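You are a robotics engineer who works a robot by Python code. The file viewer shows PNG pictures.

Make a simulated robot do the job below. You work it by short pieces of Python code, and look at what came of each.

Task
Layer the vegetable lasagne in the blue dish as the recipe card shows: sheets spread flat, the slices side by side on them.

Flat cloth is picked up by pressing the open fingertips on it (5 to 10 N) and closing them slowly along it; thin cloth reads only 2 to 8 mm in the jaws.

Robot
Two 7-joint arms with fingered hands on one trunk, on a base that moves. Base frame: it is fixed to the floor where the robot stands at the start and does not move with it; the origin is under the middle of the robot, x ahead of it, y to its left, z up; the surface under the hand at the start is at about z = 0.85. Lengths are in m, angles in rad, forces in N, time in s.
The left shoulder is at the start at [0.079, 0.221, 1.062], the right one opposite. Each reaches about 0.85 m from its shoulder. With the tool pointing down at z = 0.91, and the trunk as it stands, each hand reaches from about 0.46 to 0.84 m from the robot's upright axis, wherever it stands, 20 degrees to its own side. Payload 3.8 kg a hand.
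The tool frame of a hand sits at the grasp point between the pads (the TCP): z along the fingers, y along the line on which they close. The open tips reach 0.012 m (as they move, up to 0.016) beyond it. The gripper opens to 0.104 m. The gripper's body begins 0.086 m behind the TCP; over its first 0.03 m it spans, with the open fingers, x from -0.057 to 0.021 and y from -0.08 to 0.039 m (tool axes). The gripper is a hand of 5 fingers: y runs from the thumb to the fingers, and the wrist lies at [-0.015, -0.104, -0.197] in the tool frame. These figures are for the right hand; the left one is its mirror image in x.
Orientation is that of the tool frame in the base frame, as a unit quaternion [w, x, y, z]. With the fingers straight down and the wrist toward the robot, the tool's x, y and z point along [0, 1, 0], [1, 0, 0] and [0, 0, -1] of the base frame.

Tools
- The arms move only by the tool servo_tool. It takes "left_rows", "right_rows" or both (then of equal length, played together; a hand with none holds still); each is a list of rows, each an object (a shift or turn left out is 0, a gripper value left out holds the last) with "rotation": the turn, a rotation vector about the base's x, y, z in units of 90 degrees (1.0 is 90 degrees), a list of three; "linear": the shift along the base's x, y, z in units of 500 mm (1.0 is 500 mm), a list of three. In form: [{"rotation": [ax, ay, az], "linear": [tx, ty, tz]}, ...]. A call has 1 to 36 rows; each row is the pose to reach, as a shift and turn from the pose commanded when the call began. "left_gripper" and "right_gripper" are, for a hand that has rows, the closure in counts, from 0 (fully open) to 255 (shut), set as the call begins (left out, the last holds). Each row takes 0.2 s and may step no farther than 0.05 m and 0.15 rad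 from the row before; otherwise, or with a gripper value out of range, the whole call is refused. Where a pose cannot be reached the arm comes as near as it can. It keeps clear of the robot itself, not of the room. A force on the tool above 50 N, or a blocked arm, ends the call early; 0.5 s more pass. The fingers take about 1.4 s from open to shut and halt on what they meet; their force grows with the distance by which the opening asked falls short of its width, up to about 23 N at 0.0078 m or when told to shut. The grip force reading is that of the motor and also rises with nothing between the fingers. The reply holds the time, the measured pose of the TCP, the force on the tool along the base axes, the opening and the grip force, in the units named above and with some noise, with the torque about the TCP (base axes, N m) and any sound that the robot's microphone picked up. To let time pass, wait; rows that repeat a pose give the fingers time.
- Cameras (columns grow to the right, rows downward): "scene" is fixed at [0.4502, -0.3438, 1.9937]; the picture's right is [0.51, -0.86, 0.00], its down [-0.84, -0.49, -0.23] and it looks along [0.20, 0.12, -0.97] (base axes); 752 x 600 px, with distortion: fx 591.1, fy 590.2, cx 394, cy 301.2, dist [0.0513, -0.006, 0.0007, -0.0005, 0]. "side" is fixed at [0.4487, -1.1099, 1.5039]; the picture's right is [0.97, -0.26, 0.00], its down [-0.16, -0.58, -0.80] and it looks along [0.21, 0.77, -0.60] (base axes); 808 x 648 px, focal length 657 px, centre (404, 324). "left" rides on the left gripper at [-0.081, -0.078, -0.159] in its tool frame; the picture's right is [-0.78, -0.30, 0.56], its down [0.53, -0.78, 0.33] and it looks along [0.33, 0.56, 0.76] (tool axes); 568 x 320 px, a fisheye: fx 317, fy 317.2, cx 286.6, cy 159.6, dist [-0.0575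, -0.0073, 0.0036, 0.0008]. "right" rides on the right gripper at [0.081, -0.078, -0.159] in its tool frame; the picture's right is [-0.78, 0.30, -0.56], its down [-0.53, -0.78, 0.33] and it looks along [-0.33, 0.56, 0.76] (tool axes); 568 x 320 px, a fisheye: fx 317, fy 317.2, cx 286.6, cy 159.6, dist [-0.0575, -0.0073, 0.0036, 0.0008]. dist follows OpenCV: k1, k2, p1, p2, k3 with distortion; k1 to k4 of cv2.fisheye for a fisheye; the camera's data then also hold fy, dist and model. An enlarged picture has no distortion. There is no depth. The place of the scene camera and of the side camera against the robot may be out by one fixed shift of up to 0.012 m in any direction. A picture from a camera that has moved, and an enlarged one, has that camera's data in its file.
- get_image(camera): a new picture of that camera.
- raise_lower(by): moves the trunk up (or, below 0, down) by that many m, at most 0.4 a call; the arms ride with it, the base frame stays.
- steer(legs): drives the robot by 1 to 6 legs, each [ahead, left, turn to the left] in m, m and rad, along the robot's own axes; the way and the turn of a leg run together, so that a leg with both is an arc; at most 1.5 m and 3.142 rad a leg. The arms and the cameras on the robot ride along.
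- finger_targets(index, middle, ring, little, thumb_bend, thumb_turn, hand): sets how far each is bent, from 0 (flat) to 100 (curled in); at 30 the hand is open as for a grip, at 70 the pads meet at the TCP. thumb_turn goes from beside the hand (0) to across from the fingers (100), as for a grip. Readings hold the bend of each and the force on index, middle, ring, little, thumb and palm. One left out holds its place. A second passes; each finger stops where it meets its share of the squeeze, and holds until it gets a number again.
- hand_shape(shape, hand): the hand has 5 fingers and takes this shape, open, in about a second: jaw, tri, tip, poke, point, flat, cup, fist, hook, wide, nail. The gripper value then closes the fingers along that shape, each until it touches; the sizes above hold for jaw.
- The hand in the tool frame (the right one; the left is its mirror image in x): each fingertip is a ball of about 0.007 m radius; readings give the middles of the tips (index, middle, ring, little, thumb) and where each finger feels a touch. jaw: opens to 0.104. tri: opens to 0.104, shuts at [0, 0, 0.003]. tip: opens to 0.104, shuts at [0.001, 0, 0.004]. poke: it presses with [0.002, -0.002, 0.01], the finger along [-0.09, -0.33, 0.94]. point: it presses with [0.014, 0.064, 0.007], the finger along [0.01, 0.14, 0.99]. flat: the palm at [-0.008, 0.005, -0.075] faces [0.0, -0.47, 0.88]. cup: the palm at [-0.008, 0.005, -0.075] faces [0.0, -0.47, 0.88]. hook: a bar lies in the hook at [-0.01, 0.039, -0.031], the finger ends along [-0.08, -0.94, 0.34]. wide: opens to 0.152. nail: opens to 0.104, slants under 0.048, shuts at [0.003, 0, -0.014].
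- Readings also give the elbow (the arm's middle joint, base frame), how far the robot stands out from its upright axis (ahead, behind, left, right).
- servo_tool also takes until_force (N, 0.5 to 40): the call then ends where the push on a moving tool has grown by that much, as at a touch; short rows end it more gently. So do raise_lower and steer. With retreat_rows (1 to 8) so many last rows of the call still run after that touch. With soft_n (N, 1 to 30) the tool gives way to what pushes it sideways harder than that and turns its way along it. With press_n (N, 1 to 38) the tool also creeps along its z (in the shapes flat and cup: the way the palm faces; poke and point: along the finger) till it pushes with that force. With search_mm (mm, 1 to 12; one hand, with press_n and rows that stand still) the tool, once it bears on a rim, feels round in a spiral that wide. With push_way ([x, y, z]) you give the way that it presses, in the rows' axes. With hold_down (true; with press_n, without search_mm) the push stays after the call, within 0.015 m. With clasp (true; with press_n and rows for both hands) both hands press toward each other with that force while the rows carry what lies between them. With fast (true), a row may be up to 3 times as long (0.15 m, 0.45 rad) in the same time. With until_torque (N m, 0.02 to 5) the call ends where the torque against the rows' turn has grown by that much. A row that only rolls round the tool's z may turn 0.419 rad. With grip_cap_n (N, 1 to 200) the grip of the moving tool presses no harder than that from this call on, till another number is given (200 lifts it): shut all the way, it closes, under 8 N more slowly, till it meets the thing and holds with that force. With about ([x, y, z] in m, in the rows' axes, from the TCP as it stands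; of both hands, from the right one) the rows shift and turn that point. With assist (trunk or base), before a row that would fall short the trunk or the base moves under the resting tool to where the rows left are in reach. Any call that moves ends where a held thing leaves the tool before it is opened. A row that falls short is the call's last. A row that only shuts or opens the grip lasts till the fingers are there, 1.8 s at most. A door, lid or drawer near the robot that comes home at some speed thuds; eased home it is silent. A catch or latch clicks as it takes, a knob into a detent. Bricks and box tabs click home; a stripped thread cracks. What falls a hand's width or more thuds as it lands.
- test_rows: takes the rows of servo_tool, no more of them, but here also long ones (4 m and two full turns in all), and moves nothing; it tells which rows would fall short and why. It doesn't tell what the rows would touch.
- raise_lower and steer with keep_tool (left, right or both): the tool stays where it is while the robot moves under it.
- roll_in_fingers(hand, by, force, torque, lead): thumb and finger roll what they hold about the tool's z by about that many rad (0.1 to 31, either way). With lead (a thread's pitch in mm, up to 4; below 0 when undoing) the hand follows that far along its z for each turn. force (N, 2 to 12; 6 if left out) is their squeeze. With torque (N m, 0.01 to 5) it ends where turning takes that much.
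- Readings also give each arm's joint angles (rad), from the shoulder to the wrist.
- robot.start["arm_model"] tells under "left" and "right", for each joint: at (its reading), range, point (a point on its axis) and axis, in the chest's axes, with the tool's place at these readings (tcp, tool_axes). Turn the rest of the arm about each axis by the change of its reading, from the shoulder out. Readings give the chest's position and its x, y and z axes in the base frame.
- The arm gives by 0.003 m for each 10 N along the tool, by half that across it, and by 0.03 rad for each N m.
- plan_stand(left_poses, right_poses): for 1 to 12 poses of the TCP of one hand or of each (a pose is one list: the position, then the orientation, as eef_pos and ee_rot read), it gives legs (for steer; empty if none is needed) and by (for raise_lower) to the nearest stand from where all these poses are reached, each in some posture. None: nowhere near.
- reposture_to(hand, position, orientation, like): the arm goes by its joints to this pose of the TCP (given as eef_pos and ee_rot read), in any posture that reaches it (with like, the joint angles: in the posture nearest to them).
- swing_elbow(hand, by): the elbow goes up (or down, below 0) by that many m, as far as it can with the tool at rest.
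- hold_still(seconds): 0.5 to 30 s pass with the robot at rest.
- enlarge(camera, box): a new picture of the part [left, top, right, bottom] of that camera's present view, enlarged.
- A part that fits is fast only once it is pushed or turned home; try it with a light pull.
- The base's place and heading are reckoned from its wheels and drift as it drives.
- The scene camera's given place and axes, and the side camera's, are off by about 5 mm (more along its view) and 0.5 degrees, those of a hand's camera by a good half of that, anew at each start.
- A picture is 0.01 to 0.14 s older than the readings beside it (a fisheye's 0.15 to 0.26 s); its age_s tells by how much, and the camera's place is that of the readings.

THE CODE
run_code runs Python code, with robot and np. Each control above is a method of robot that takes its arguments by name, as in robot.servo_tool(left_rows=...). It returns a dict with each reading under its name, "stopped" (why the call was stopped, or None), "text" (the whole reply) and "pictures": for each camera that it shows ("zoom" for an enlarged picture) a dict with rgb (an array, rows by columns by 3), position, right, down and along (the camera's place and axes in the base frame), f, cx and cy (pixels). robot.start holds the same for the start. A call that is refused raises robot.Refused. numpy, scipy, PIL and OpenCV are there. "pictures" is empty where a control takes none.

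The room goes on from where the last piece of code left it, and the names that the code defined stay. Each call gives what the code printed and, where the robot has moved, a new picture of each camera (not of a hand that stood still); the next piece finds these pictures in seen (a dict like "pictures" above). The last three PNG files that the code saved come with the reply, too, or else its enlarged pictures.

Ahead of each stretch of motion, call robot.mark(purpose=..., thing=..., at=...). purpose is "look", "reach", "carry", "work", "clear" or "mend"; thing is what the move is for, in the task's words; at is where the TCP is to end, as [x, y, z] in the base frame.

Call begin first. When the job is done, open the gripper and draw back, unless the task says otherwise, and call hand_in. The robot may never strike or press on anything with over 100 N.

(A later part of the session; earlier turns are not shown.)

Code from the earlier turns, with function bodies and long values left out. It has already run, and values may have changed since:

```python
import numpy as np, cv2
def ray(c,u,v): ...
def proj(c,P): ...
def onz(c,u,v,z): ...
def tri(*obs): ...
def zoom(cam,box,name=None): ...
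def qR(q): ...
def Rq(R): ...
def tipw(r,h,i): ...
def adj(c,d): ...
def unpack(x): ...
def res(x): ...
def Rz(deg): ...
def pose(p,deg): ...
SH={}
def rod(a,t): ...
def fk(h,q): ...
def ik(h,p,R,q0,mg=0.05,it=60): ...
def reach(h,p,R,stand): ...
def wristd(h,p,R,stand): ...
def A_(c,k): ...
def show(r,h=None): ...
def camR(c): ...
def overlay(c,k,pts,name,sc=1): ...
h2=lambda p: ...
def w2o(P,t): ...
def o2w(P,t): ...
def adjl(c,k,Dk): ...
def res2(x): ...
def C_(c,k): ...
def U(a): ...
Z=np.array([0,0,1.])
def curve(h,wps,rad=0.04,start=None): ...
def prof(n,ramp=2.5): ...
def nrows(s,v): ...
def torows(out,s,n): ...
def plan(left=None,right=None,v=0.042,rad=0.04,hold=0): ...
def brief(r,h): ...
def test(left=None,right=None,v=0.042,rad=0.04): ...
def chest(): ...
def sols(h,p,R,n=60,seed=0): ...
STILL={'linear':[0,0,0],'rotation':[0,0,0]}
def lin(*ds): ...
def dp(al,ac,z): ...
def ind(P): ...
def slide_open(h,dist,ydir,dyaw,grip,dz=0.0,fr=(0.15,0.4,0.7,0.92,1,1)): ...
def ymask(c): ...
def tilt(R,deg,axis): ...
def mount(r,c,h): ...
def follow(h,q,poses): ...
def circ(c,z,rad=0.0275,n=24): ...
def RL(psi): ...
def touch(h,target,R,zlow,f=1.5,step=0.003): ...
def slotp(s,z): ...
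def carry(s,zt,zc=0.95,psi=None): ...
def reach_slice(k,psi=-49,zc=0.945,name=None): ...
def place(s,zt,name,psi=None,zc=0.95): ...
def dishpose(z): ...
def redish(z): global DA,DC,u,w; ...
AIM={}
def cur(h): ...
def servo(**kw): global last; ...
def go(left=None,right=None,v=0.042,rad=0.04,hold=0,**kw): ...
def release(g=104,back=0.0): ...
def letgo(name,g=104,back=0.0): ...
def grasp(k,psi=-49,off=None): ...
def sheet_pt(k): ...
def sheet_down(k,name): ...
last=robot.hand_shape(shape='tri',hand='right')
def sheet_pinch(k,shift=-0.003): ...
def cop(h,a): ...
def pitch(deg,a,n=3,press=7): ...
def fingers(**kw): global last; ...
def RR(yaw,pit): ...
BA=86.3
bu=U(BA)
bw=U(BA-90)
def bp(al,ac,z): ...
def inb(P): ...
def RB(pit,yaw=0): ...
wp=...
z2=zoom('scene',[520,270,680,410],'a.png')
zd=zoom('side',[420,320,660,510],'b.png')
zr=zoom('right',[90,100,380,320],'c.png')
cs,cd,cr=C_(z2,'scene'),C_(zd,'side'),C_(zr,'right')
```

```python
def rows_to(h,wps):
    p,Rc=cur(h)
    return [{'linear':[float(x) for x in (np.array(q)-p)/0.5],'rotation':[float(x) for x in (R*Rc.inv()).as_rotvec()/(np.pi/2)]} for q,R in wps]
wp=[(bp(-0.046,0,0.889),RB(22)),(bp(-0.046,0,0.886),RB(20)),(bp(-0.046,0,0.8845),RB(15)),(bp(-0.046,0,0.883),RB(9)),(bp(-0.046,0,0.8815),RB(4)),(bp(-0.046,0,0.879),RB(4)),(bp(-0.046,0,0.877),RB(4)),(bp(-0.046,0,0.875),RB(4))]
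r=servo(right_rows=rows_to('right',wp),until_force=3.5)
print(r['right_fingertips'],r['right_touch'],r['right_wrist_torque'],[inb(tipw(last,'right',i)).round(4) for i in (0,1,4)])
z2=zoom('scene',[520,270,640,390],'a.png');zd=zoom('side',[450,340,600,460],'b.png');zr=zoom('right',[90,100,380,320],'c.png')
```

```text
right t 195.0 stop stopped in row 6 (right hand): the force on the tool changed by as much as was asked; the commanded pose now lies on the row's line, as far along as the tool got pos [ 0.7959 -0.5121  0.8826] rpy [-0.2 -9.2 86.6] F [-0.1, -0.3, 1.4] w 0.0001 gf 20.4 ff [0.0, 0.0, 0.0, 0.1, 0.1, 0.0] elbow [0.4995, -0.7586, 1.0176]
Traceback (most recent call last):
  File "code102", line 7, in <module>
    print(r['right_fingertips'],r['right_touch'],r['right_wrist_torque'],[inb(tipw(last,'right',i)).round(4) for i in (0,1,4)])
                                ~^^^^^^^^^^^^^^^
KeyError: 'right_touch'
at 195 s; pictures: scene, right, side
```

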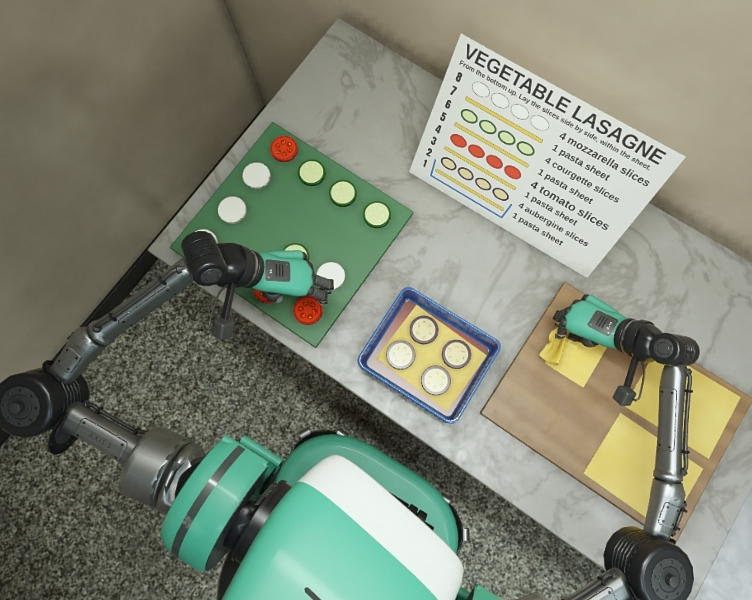

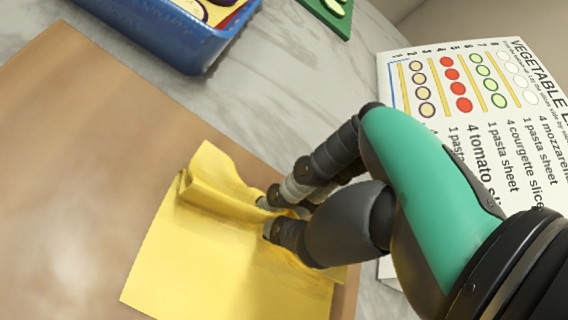

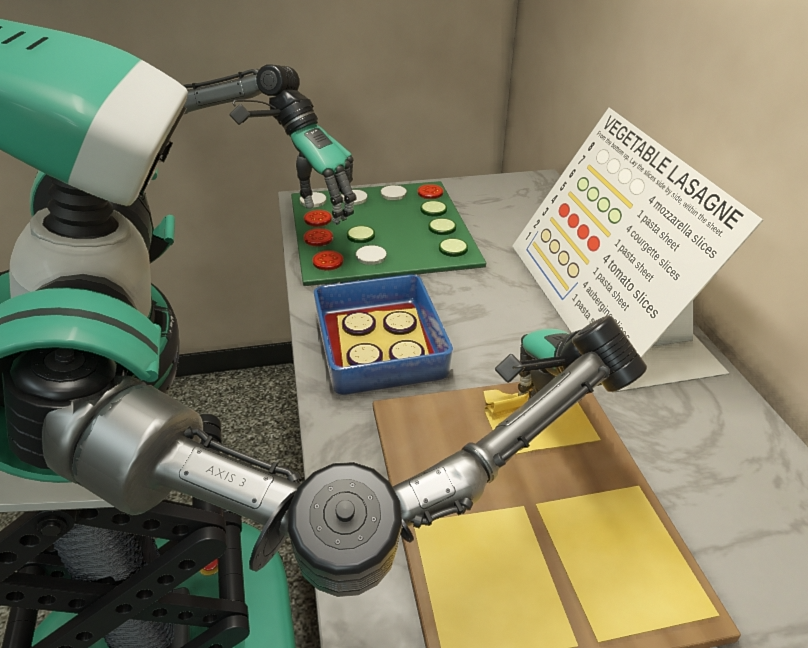

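```python
print(r['right_fingertips'],r['right_wrist_torque'],[inb(tipw(last,'right',i)).round(4) for i in (0,1,4)])
z2=zoom('scene',[530,295,610,375],'a.png');zl=zoom('left',[220,0,290,40],'b.png');zr=zoom('right',[150,120,360,300],'c.png')
```

```text
[[0.0112, -0.0002, 0.0024], [-0.0086, 0.001, 0.0045], [-0.0259, -0.0039, -0.0661], [-0.0371, -0.0056, -0.0708], [0.001, -0.0092, 0.0042]] [0.0, 0.02, -0.01] [array([-0.0444, -0.0124,  0.8802]), array([-0.0428,  0.0074,  0.8783]), array([-0.0529, -0.0022,  0.877 ])]
at 195 s; pictures: a.png, b.png, c.png
```

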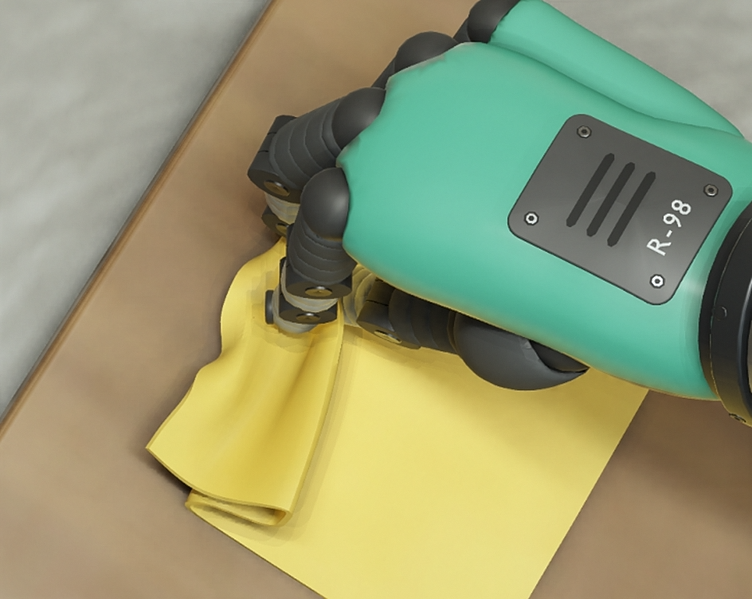

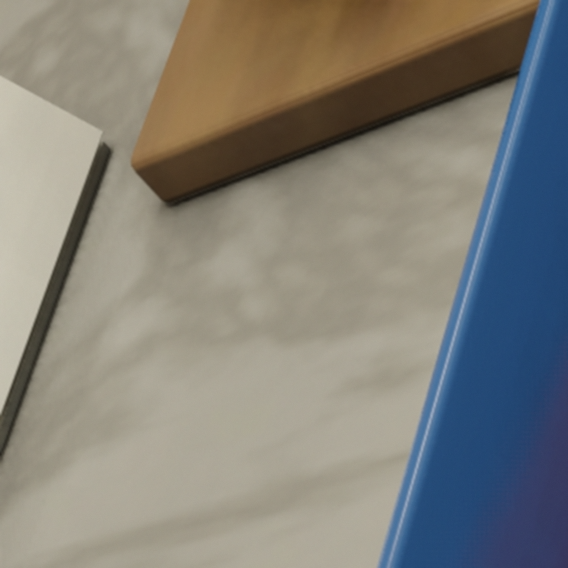

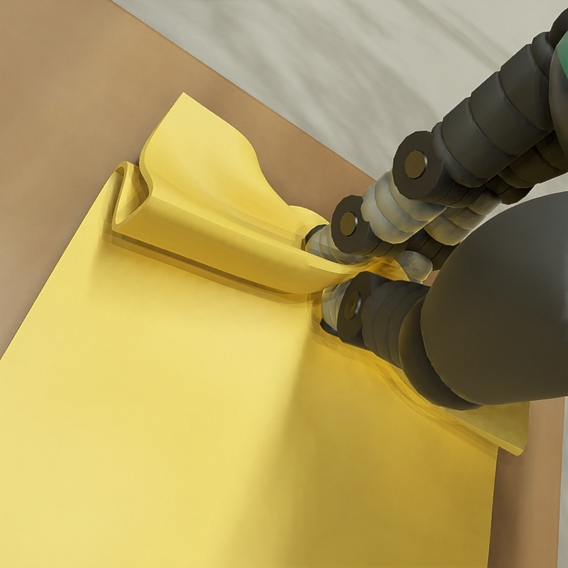

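```python
AIM.pop('right',None)
p,_=cur('right')
r=servo(right_rows=rows_to('right',[(p,RB(5)),(p,RB(1.0)),(p,RB(1.0)),(p,RB(1.0))]),press_n=4)
print(r['right_fingertips'],[inb(tipw(last,'right',i)).round(4) for i in (0,1,4)])
r=fingers(index=53,middle=53,thumb_bend=67)
print([inb(tipw(last,'right',i)).round(4) for i in (0,1,4)])
z2=zoom('scene',[520,280,620,380],'a.png');zr=zoom('right',[130,100,360,300],'c.png')
```

```text
right t 196.2 stop None pos [ 0.796  -0.5123  0.8822] rpy [-0.1 -0.9 86.3] F [-0.4, 1.8, 3.6] w 0.0001 gf 20.2 ff [0.1, 0.1, 0.0, 0.0, 0.0, 0.0] elbow [0.5055, -0.749, 1.0286]
[[0.0112, -0.0002, 0.0024], [-0.0086, 0.001, 0.0045], [-0.0259, -0.0039, -0.0661], [-0.0371, -0.0056, -0.0708], [0.001, -0.0092, 0.0042]] [array([-0.0449, -0.0123,  0.8798]), array([-0.0436,  0.0075,  0.8777]), array([-0.0538, -0.0021,  0.8779])]
right t 197.5 stop None pos [ 0.7966 -0.5116  0.8814] rpy [ 0.  -0.9 86.3] F [0.0, 0.5, 1.7] w 0.0169 gf 0.0 ff [0.0, 0.0, 0.1, 0.0, 0.0, 0.0] elbow [0.505, -0.7525, 1.0302]
[[0.0087, 0.019, 0.0047], [-0.0112, 0.0198, 0.003], [-0.0259, -0.0039, -0.0661], [-0.0371, -0.0056, -0.0708], [-0.0023, -0.0112, 0.0032]] [0.02, 0.03, 0.02] [60.0, 61.0, 100.0, 100.0, 66.0, 100.0]
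[array([-0.0249, -0.0093,  0.877 ]), array([-0.0241,  0.0106,  0.8787]), array([-0.0551,  0.0017,  0.878 ])]
at 198 s; pictures: scene, right, side, a.png, c.png
```

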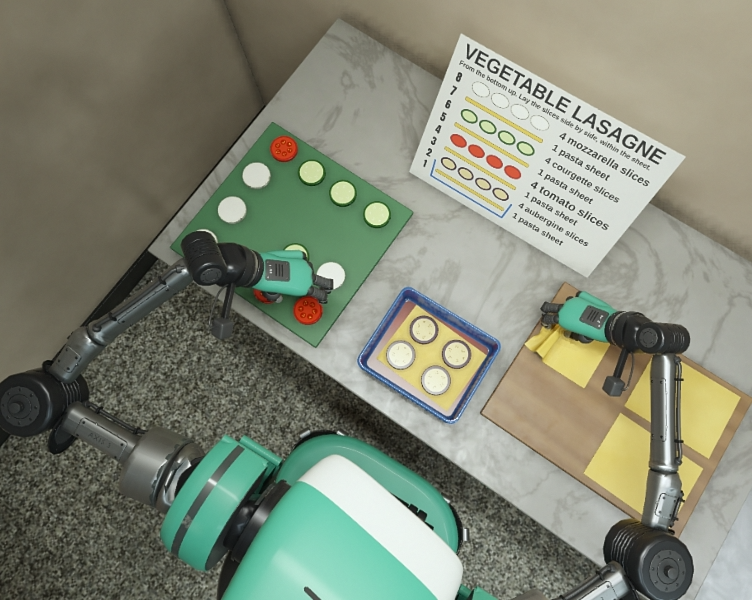

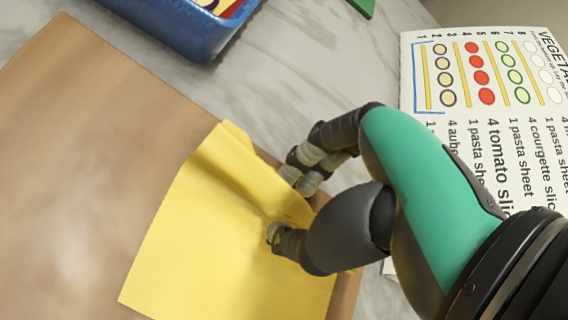

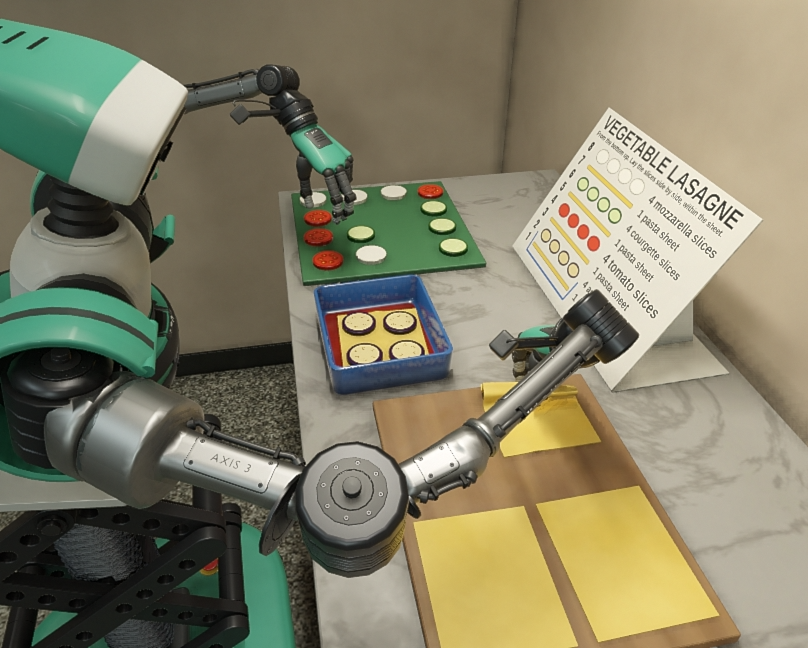

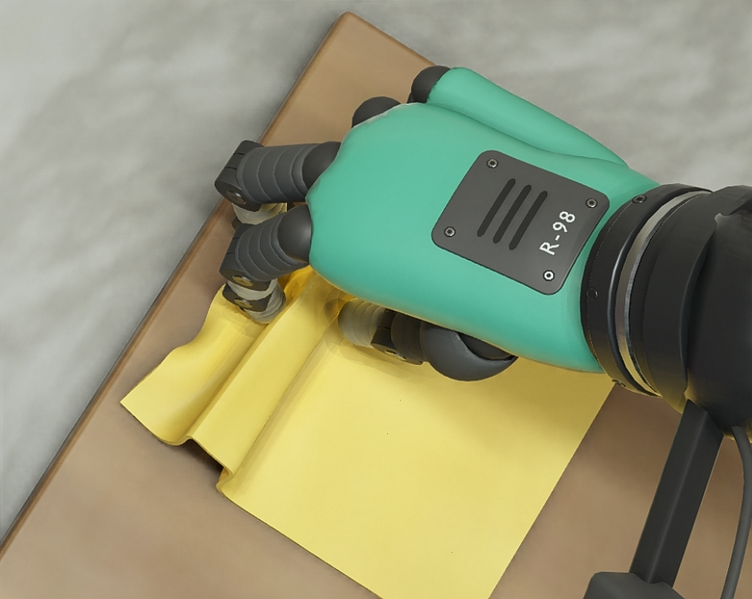

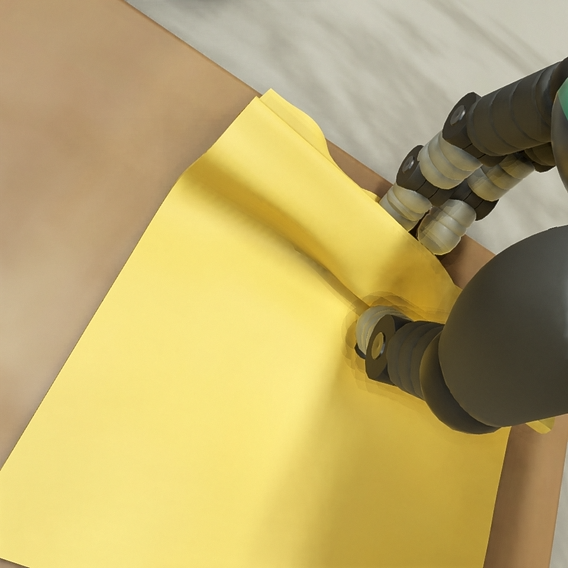

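```python
import re,ast
def tips_now(h='right'):
    t=robot.test_rows(**{h+'_rows':[STILL]})['text'];return np.array(ast.literal_eval(re.search(r'\(base frame\): (\[\[.*?\]\])',t).group(1)))
print([inb(x).round(4) for x in tips_now()[[0,1,4]]])
z2=zoom('scene',[520,280,620,380],'a.png');zr=zoom('right',[130,100,360,300],'c.png');zd=zoom('side',[470,350,620,470],'b.png')
```

```text
[array([-0.0137, -0.0071,  0.878 ]), array([-0.0146,  0.01  ,  0.878 ]), array([-0.0543,  0.0005,  0.878 ])]
at 198 s; pictures: scene, side, a.png, c.png, b.png
```

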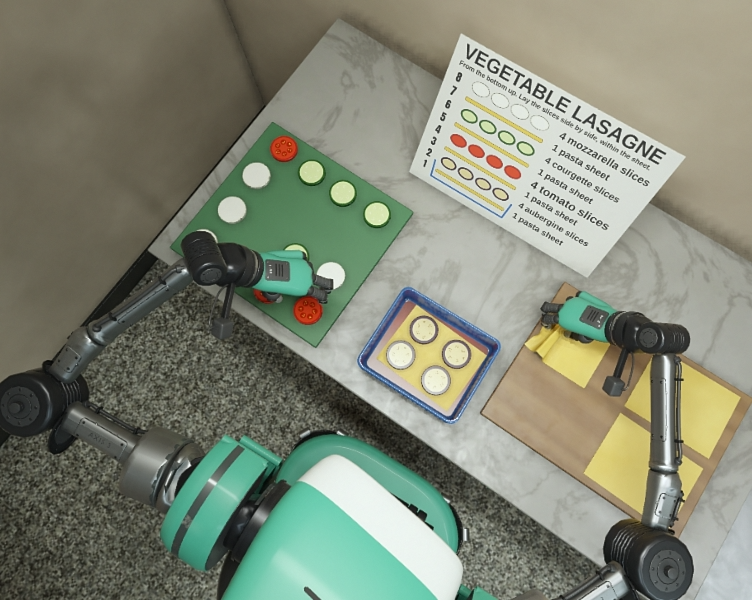

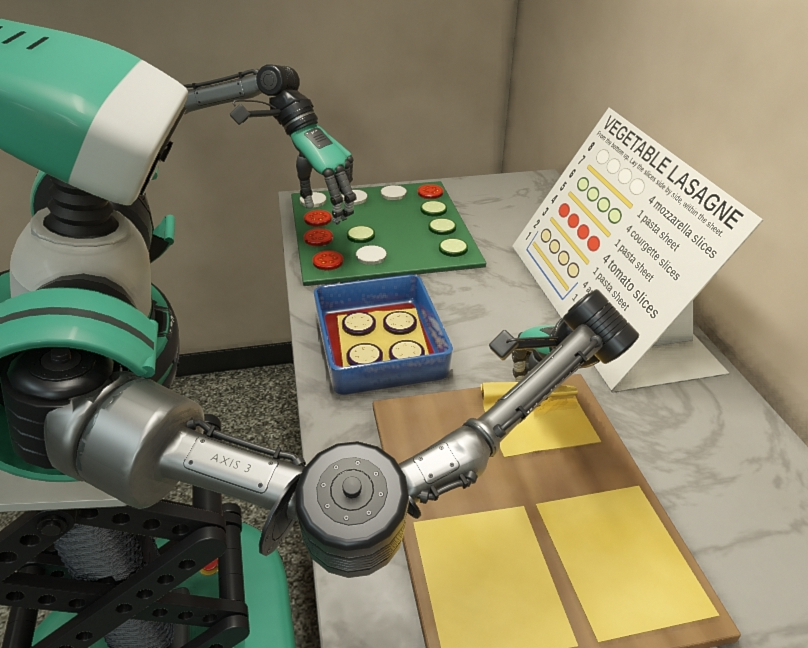

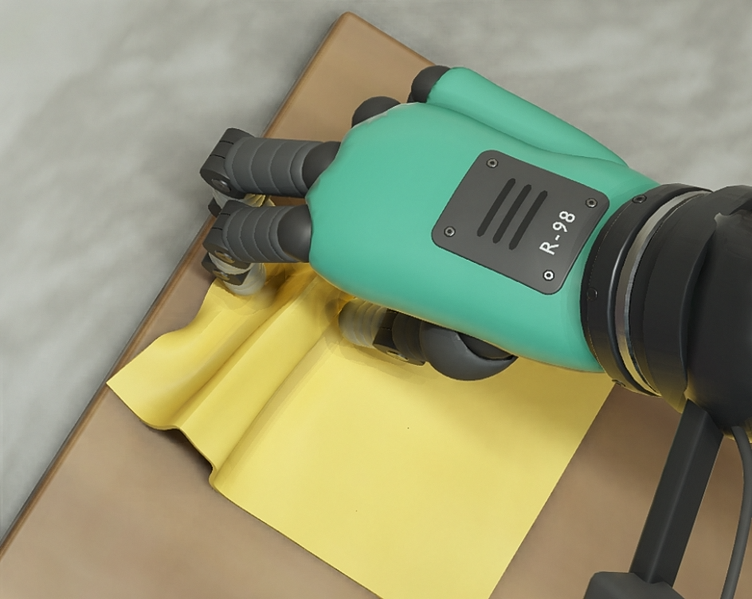

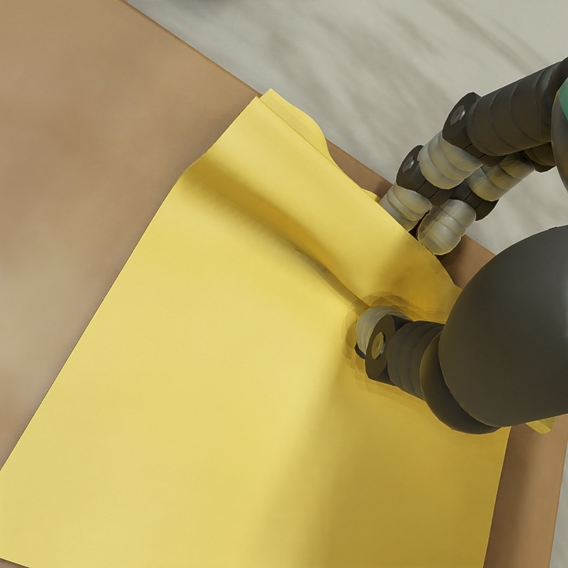

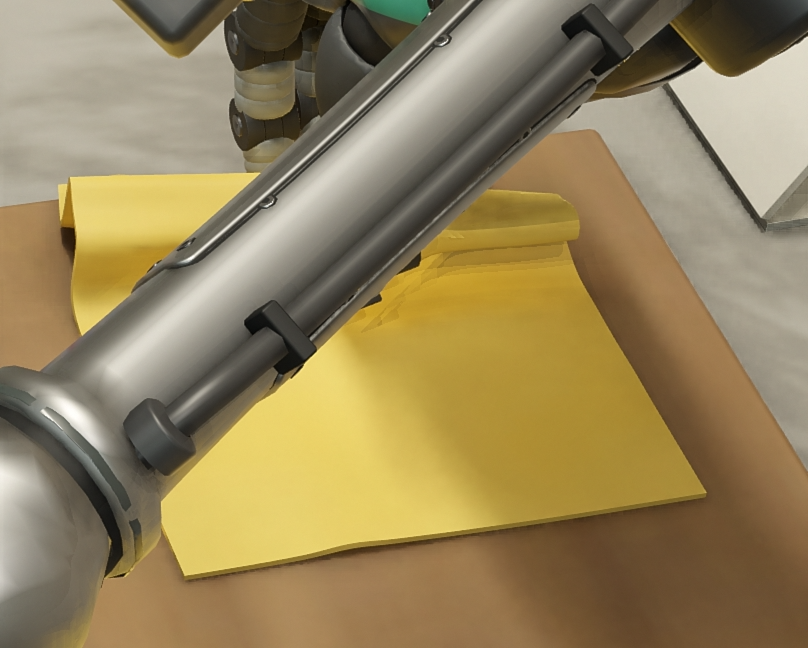

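```python
AIM.pop('right',None)
p,_=cur('right')
r=servo(right_rows=rows_to('right',[(p,RB(1.5))]*4),press_n=4.5)
print(r['right_fingertips'],r['right_wrist_torque'],cop('right',BA),[inb(tipw(last,'right',i)).round(4) for i in (0,1,4)])
```

```text
right t 199.0 stop None pos [ 0.7948 -0.5107  0.8789] rpy [-0.3 -1.6 86.2] F [0.8, -0.4, 5.0] w 0.0258 gf 0.2 ff [0.1, 0.0, 0.1, 0.0, 0.0, 0.0] elbow [0.5047, -0.7485, 1.0279]
[[0.0059, 0.029, 0.0042], [-0.0108, 0.0283, 0.0033], [-0.0259, -0.0039, -0.0661], [-0.0371, -0.0056, -0.0708], [-0.0029, -0.0106, 0.0019]] [0.0, -0.03, -0.02] 0.0011517827310720597 [array([-0.0141, -0.0083,  0.8755]), array([-0.0148,  0.0084,  0.8765]), array([-0.0537,  0.0005,  0.8767])]
at 199 s; pictures: scene, side
```

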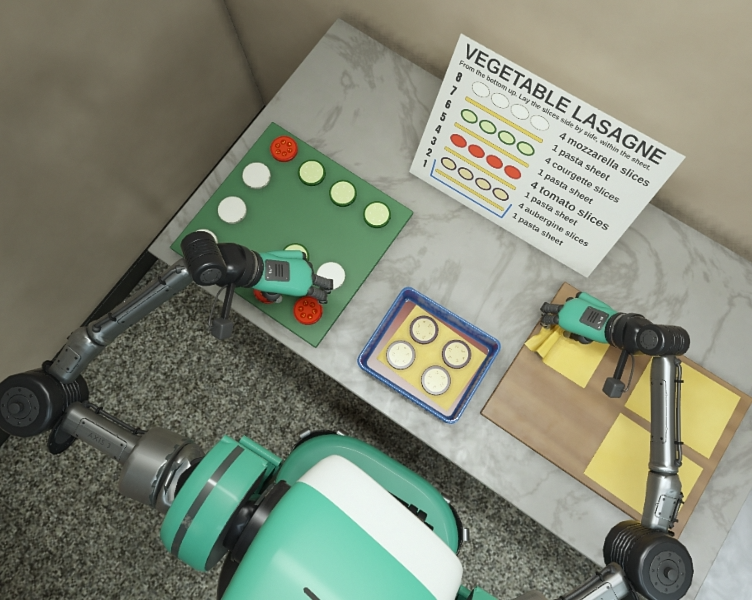

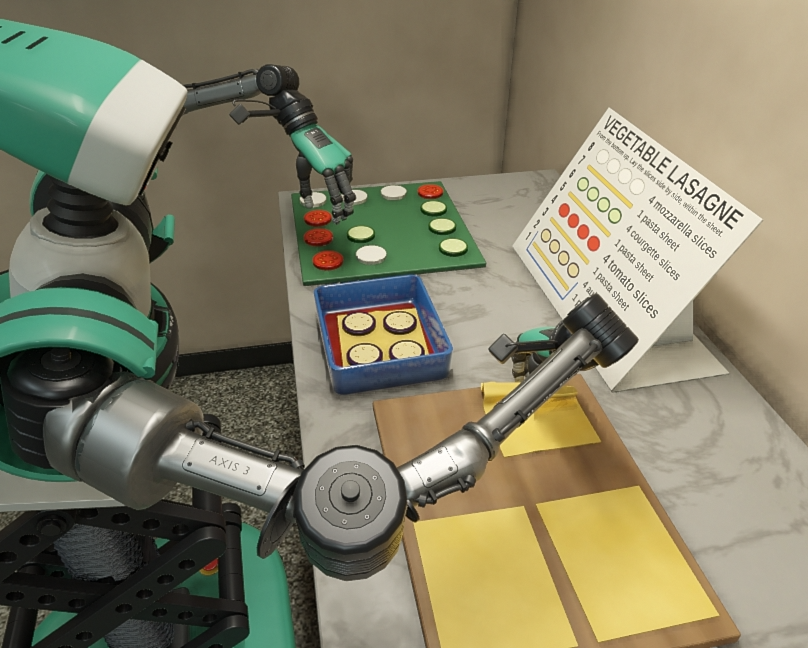

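```python
r=fingers(thumb_bend=37)
print([inb(tipw(last,'right',i)).round(4) for i in (0,1,4)])
```

```text
right t 200.1 stop None pos [ 0.7956 -0.509   0.8791] rpy [-0.3 -1.4 86.3] F [0.3, 1.4, 3.1] w 0.0625 gf 0.1 ff [0.0, 0.0, 0.0, 0.1, 0.0, 0.0] elbow [0.5047, -0.7485, 1.0279]
[[0.0059, 0.029, 0.0042], [-0.0108, 0.0283, 0.0033], [-0.0259, -0.0039, -0.0661], [-0.0371, -0.0056, -0.0708], [-0.0096, -0.0469, 0.0029]] [-0.14, -0.02, 0.02] [53.0, 53.0, 100.0, 100.0, 37.0, 100.0]
[array([-0.0123, -0.0076,  0.8756]), array([-0.0131,  0.0091,  0.8765]), array([-0.0882,  0.0079,  0.8751])]
at 200 s; pictures: scene, right, side
```

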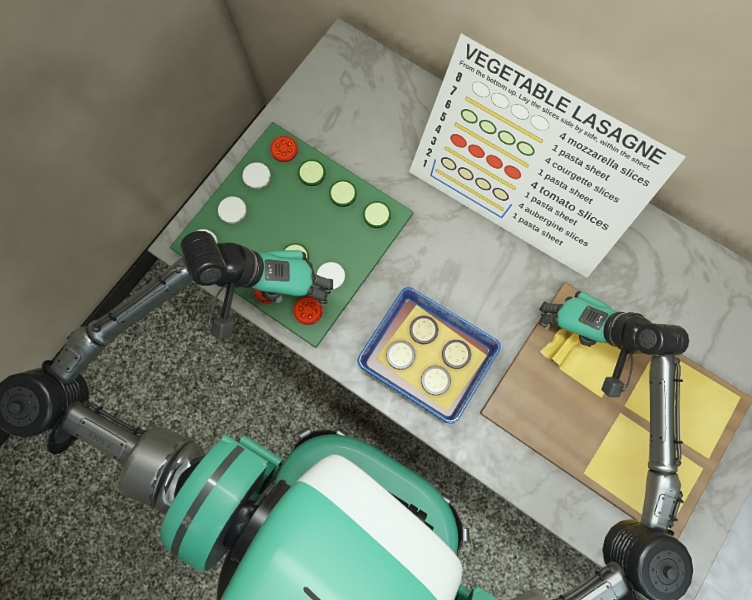

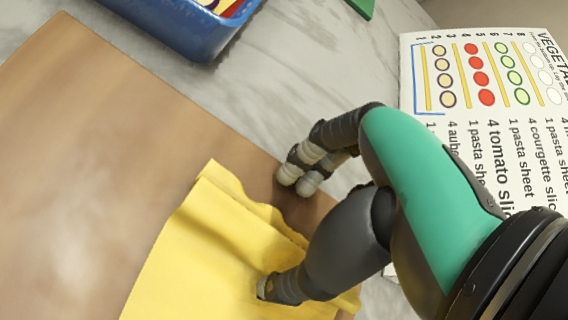

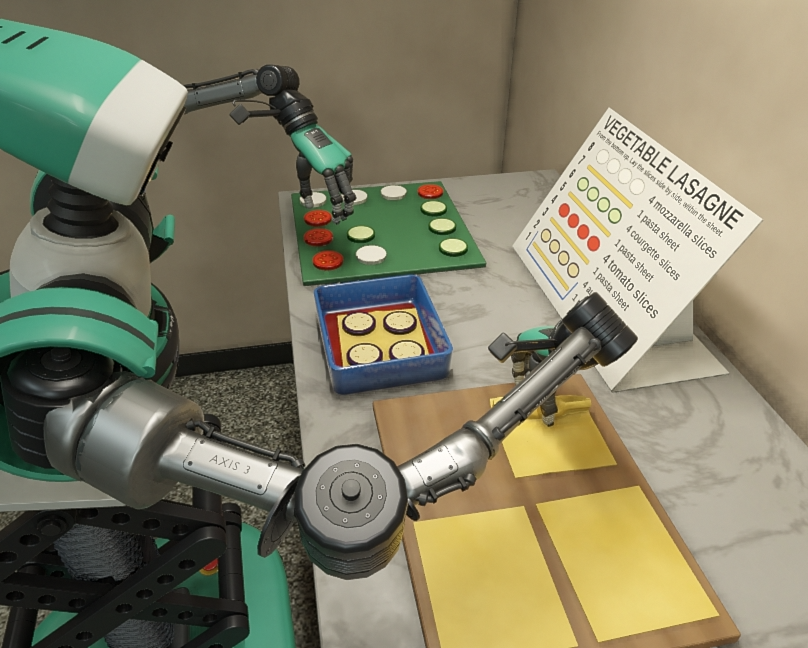

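```python
print([inb(x).round(4) for x in tips_now()[[0,1,4]]])
z2=zoom('scene',[510,280,650,420],'a.png');zr=zoom('right',[100,90,380,320],'c.png');zd=zoom('side',[470,350,630,490],'b.png')
```

```text
[array([-0.0137, -0.0071,  0.873 ]), array([-0.0136,  0.0099,  0.873 ]), array([-0.0899,  0.0078,  0.872 ])]
at 200 s; pictures: scene, side, a.png, c.png, b.png
```

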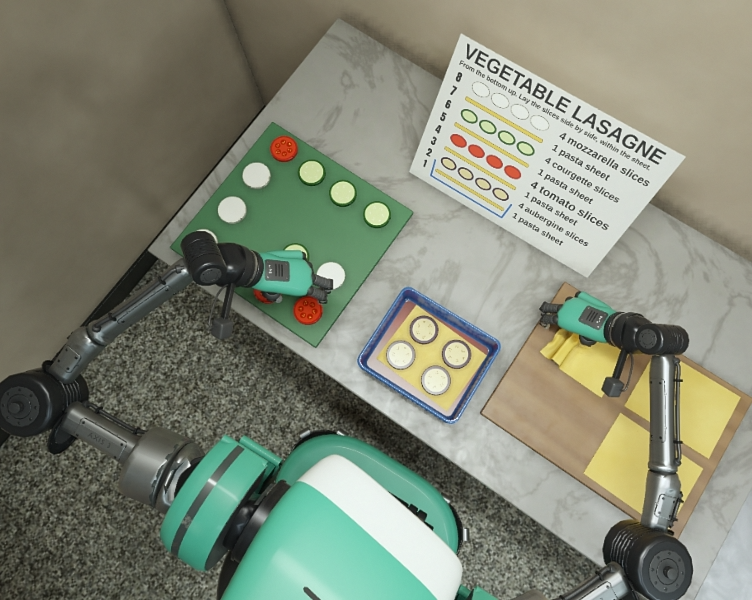

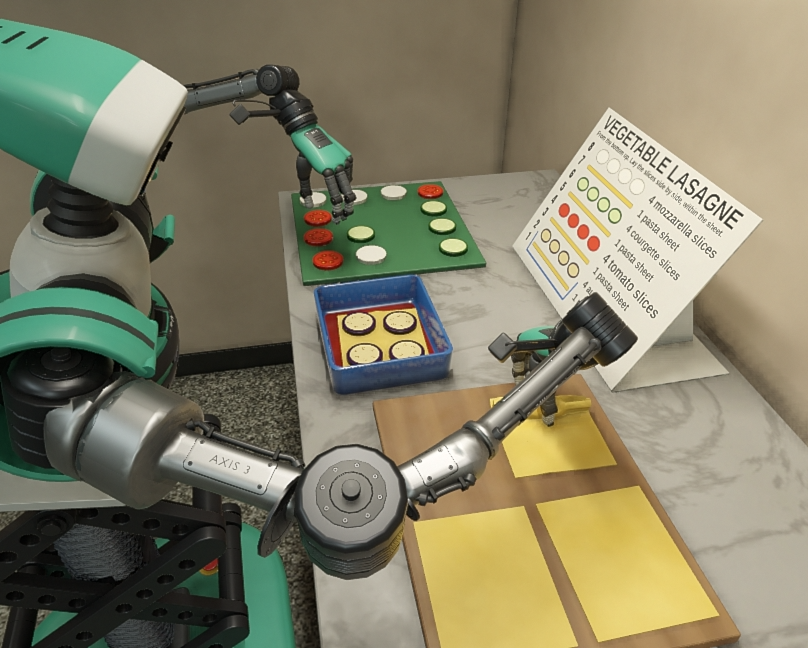

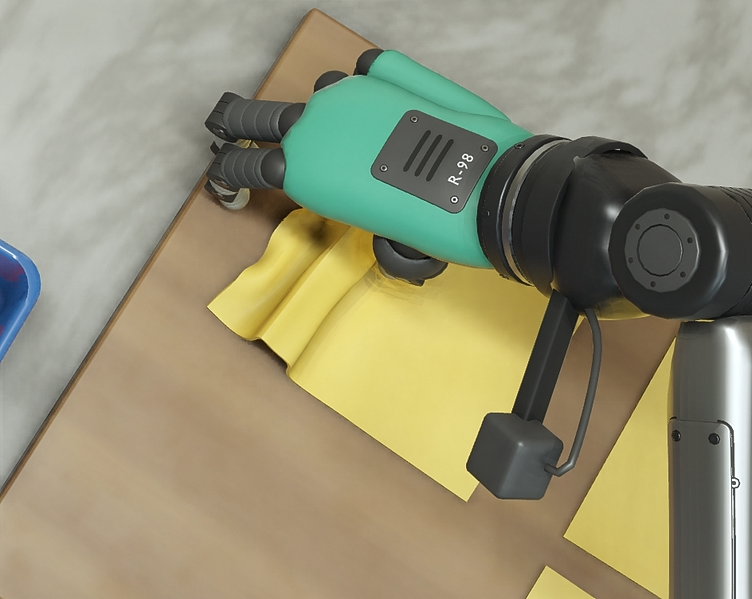

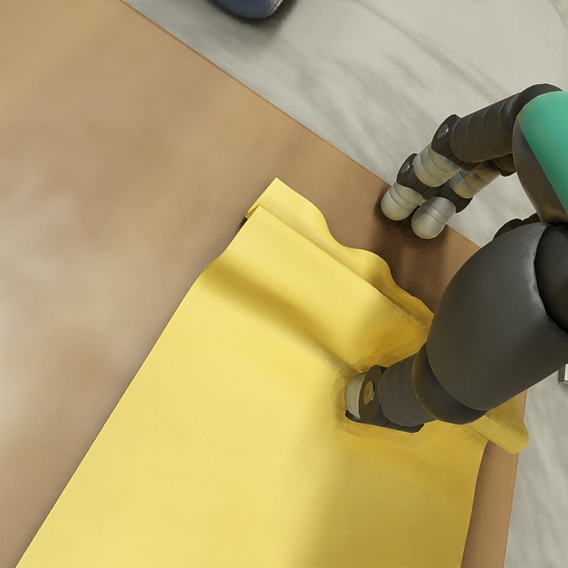

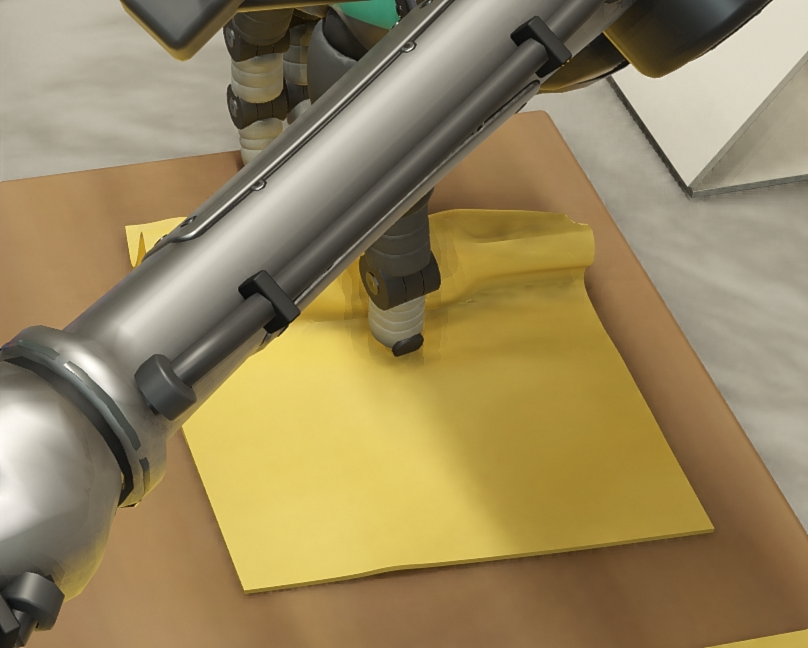

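```python
AIM.pop('right',None)
p,_=cur('right')
robot.mark(purpose='mend',thing='second pasta sheet',at=[float(x) for x in bp(-0.067,0.008,0.88)])
r=servo(right_rows=lin(Z*0.008,Z*0.02-bu*0.002))
r=go(right=[(bp(-0.068,0.008,0.912),RB(0.5))],v=0.01,right_gripper=188)
z2=zoom('scene',[530,290,630,390],'a.png');zr=zoom('right',[130,100,380,320],'c.png');zd=zoom('side',[480,370,620,480],'b.png')
```

```text
right t 201.0 stop None pos [ 0.7967 -0.5125  0.8969] rpy [-0.2 -1.6 86.2] F [1.3, -0.4, -0.2] w 0.0648 gf 0.1 ff [0.0, 0.0, 0.0, 0.1, 0.0, 0.0] elbow [0.5039, -0.7491, 1.0321]
right t 202.5 stop None pos [ 0.8024 -0.5341  0.9123] rpy [ 0.2 -0.2 86.2] F [-0.1, 0.8, -0.5] w 0.0266 gf 0.1 ff [0.0, 0.1, 0.0, 0.1, 0.0, 0.0] elbow [0.5094, -0.75, 1.0411]
at 203 s; pictures: scene, right, side, a.png, c.png, b.png
```

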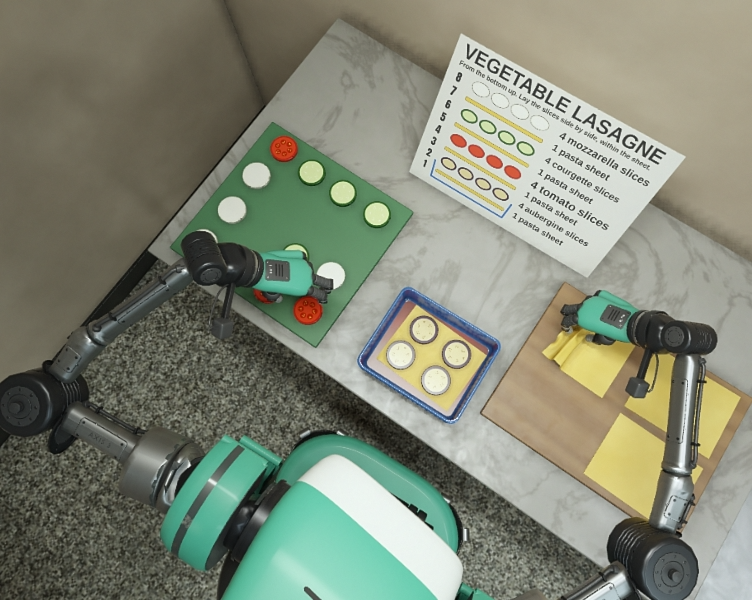

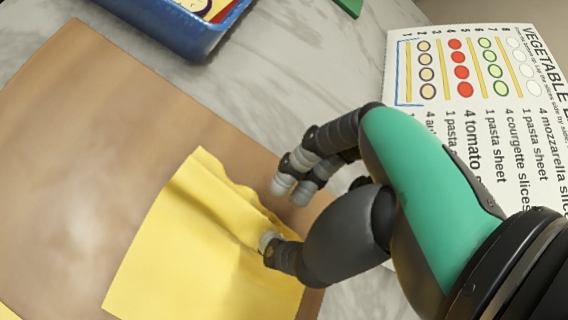

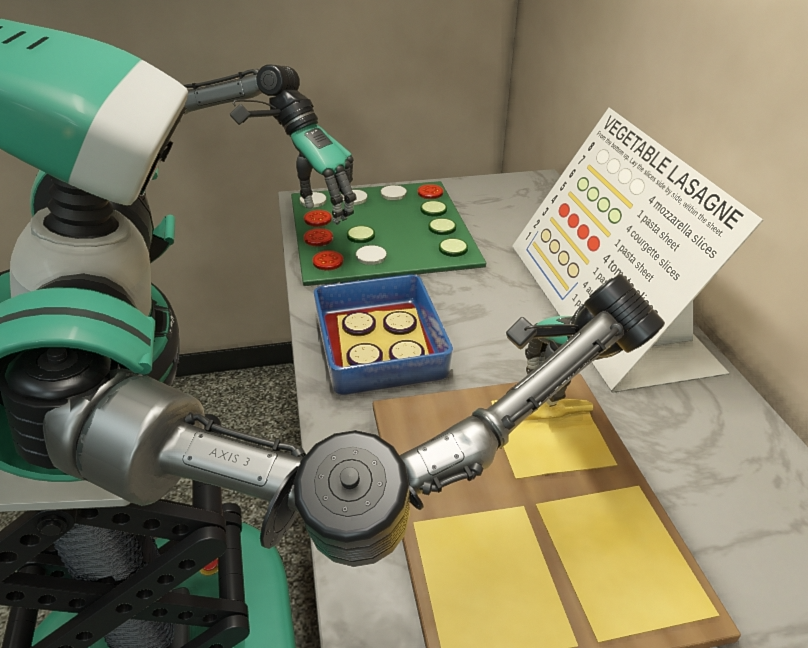

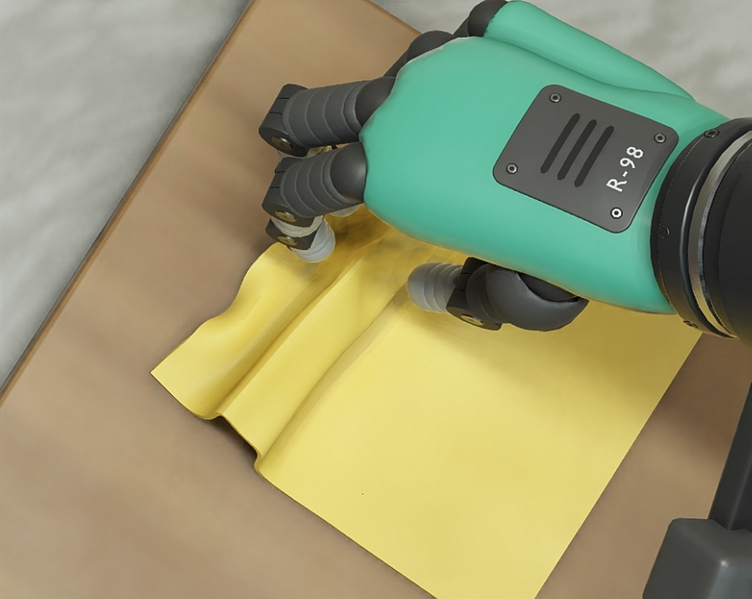

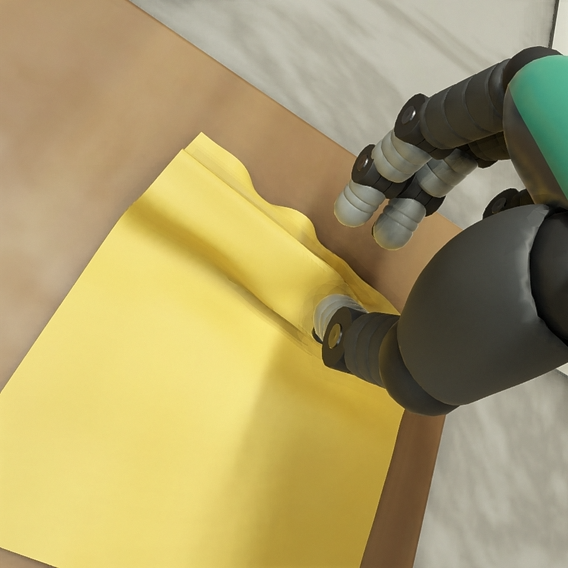

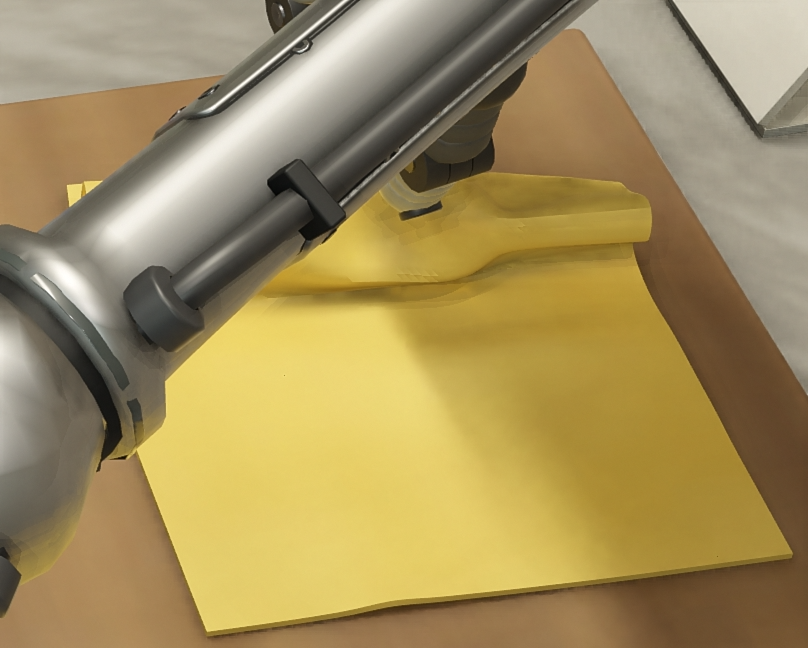

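```python
cs,cd,cr=C_(z2,'scene'),C_(zd,'side'),C_(zr,'right')
for n,o in dict(sn=[(cs,151,373),(cd,67,185),(cr,202,132)],crest=[(cs,219,413),(cd,84,183),(cr,184,149)],foot=[(cs,255,468),(cr,135,201)],bump=[(cs,205,322),(cr,243,166)],val=[(cs,236,300),(cr,268,203)],b2=[(cs,252,265),(cr,303,215)]).items():
    P,e=tri(*o);print(n,inb(P).round(4),e)
print('free',inb(onz(cd,207,633,0.868)),inb(onz(cd,792,554,0.868)))
# crest line in the two views
for uv in [(250,372),(290,325),(330,285),(360,258)]:
    print('crest',[inb(onz(cs,*uv,z)).round(4) for z in (0.882,0.888,0.894)])
for uv in [(215,175),(260,208),(310,248),(345,280)]:
    print('crest r',[inb(onz(cr,*uv,z)).round(4) for z in (0.882,0.888,0.894)])
for uv in [(320,245),(350,270),(380,292),(398,315)]:
    print('edge r',[inb(onz(cr,*uv,z)).round(4) for z in (0.87,0.88)])
print(last['right_fingertips'],last['right_bend'])
```

```text
sn [-0.0341 -0.0545  0.8705] [0.001, 0.0005, 0.0014]
crest [-0.0553 -0.0588  0.8917] [0.0012, 0.0004, 0.0015]
foot [-0.0748 -0.063   0.8798] [0.0023, 0.0023]
bump [-0.0395 -0.0338  0.876 ] [0.0005, 0.0005]
val [-0.0447 -0.0188  0.8703] [0.0011, 0.0011]
b2 [-0.0429 -0.006   0.8737] [0.0023, 0.0023]
free [-0.1685 -0.0652  0.868 ] [-0.1717  0.066   0.868 ]
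crest [array([-0.0585, -0.0407,  0.882 ]), array([-0.0576, -0.0424,  0.888 ]), array([-0.0567, -0.0441,  0.894 ])]
crest [array([-0.0612, -0.0207,  0.882 ]), array([-0.0604, -0.0225,  0.888 ]), array([-0.0595, -0.0244,  0.894 ])]
crest [array([-0.0652, -0.0026,  0.882 ]), array([-0.0643, -0.0045,  0.888 ]), array([-0.0633, -0.0064,  0.894 ])]
crest [array([-0.0686,  0.0102,  0.882 ]), array([-0.0677,  0.0082,  0.888 ]), array([-0.0667,  0.0063,  0.894 ])]
crest r [array([-0.052 , -0.0427,  0.882 ]), array([-0.055 , -0.0437,  0.888 ]), array([-0.058 , -0.0447,  0.894 ])]
crest r [array([-0.0539, -0.0228,  0.882 ]), array([-0.0569, -0.0244,  0.888 ]), array([-0.0598, -0.026 ,  0.894 ])]
crest r [array([-0.0573,  0.0012,  0.882 ]), array([-0.0601, -0.0012,  0.888 ]), array([-0.063 , -0.0035,  0.894 ])]
crest r [array([-0.0612,  0.0193,  0.882 ]), array([-0.0639,  0.0164,  0.888 ]), array([-0.0666,  0.0135,  0.894 ])]
edge r [array([-0.0482,  0.0094,  0.87  ]), array([-0.0531,  0.0053,  0.88  ])]
edge r [array([-0.0508,  0.0258,  0.87  ]), array([-0.0556,  0.0209,  0.88  ])]
edge r [array([-0.0524,  0.0424,  0.87  ]), array([-0.0571,  0.0366,  0.88  ])]
edge r [array([-0.0571,  0.054 ,  0.87  ]), array([-0.0616,  0.0477,  0.88  ])]
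[[0.0095, 0.0198, 0.0045], [-0.0088, 0.0202, 0.0025], [-0.0251, -0.0071, -0.055], [-0.036, -0.0078, -0.0621], [0.0, -0.0211, 0.003]] [60.0, 61.0, 95.0, 96.0, 60.0, 100.0]
at 203 s; pictures: none, as the robot has not moved
```

```python
robot.mark(purpose='mend',thing='second pasta sheet',at=[float(x) for x in bp(-0.08,0.008,0.879)])
r=go(right=[(bp(-0.084,0.008,0.909),RB(0.8)),(bp(-0.085,0.008,0.898),RB(0.8)),(bp(-0.082,0.008,0.886),RB(0.8))],v=0.007,rad=0.005)
z2=zoom('scene',[530,290,630,390],'a.png');zr=zoom('right',[130,100,380,320],'c.png');zd=zoom('side',[480,370,620,480],'b.png')
```

```text
right t 204.6 stop None pos [ 0.8014 -0.5501  0.884 ] rpy [ 0.1 -0.9 86.4] F [1.0, -0.2, -0.7] w 0.027 gf 0.0 ff [0.1, 0.0, 0.1, 0.0, 0.0, 0.1] elbow [0.4999, -0.7606, 1.0285]
at 205 s; pictures: scene, right, side, a.png, c.png, b.png
```

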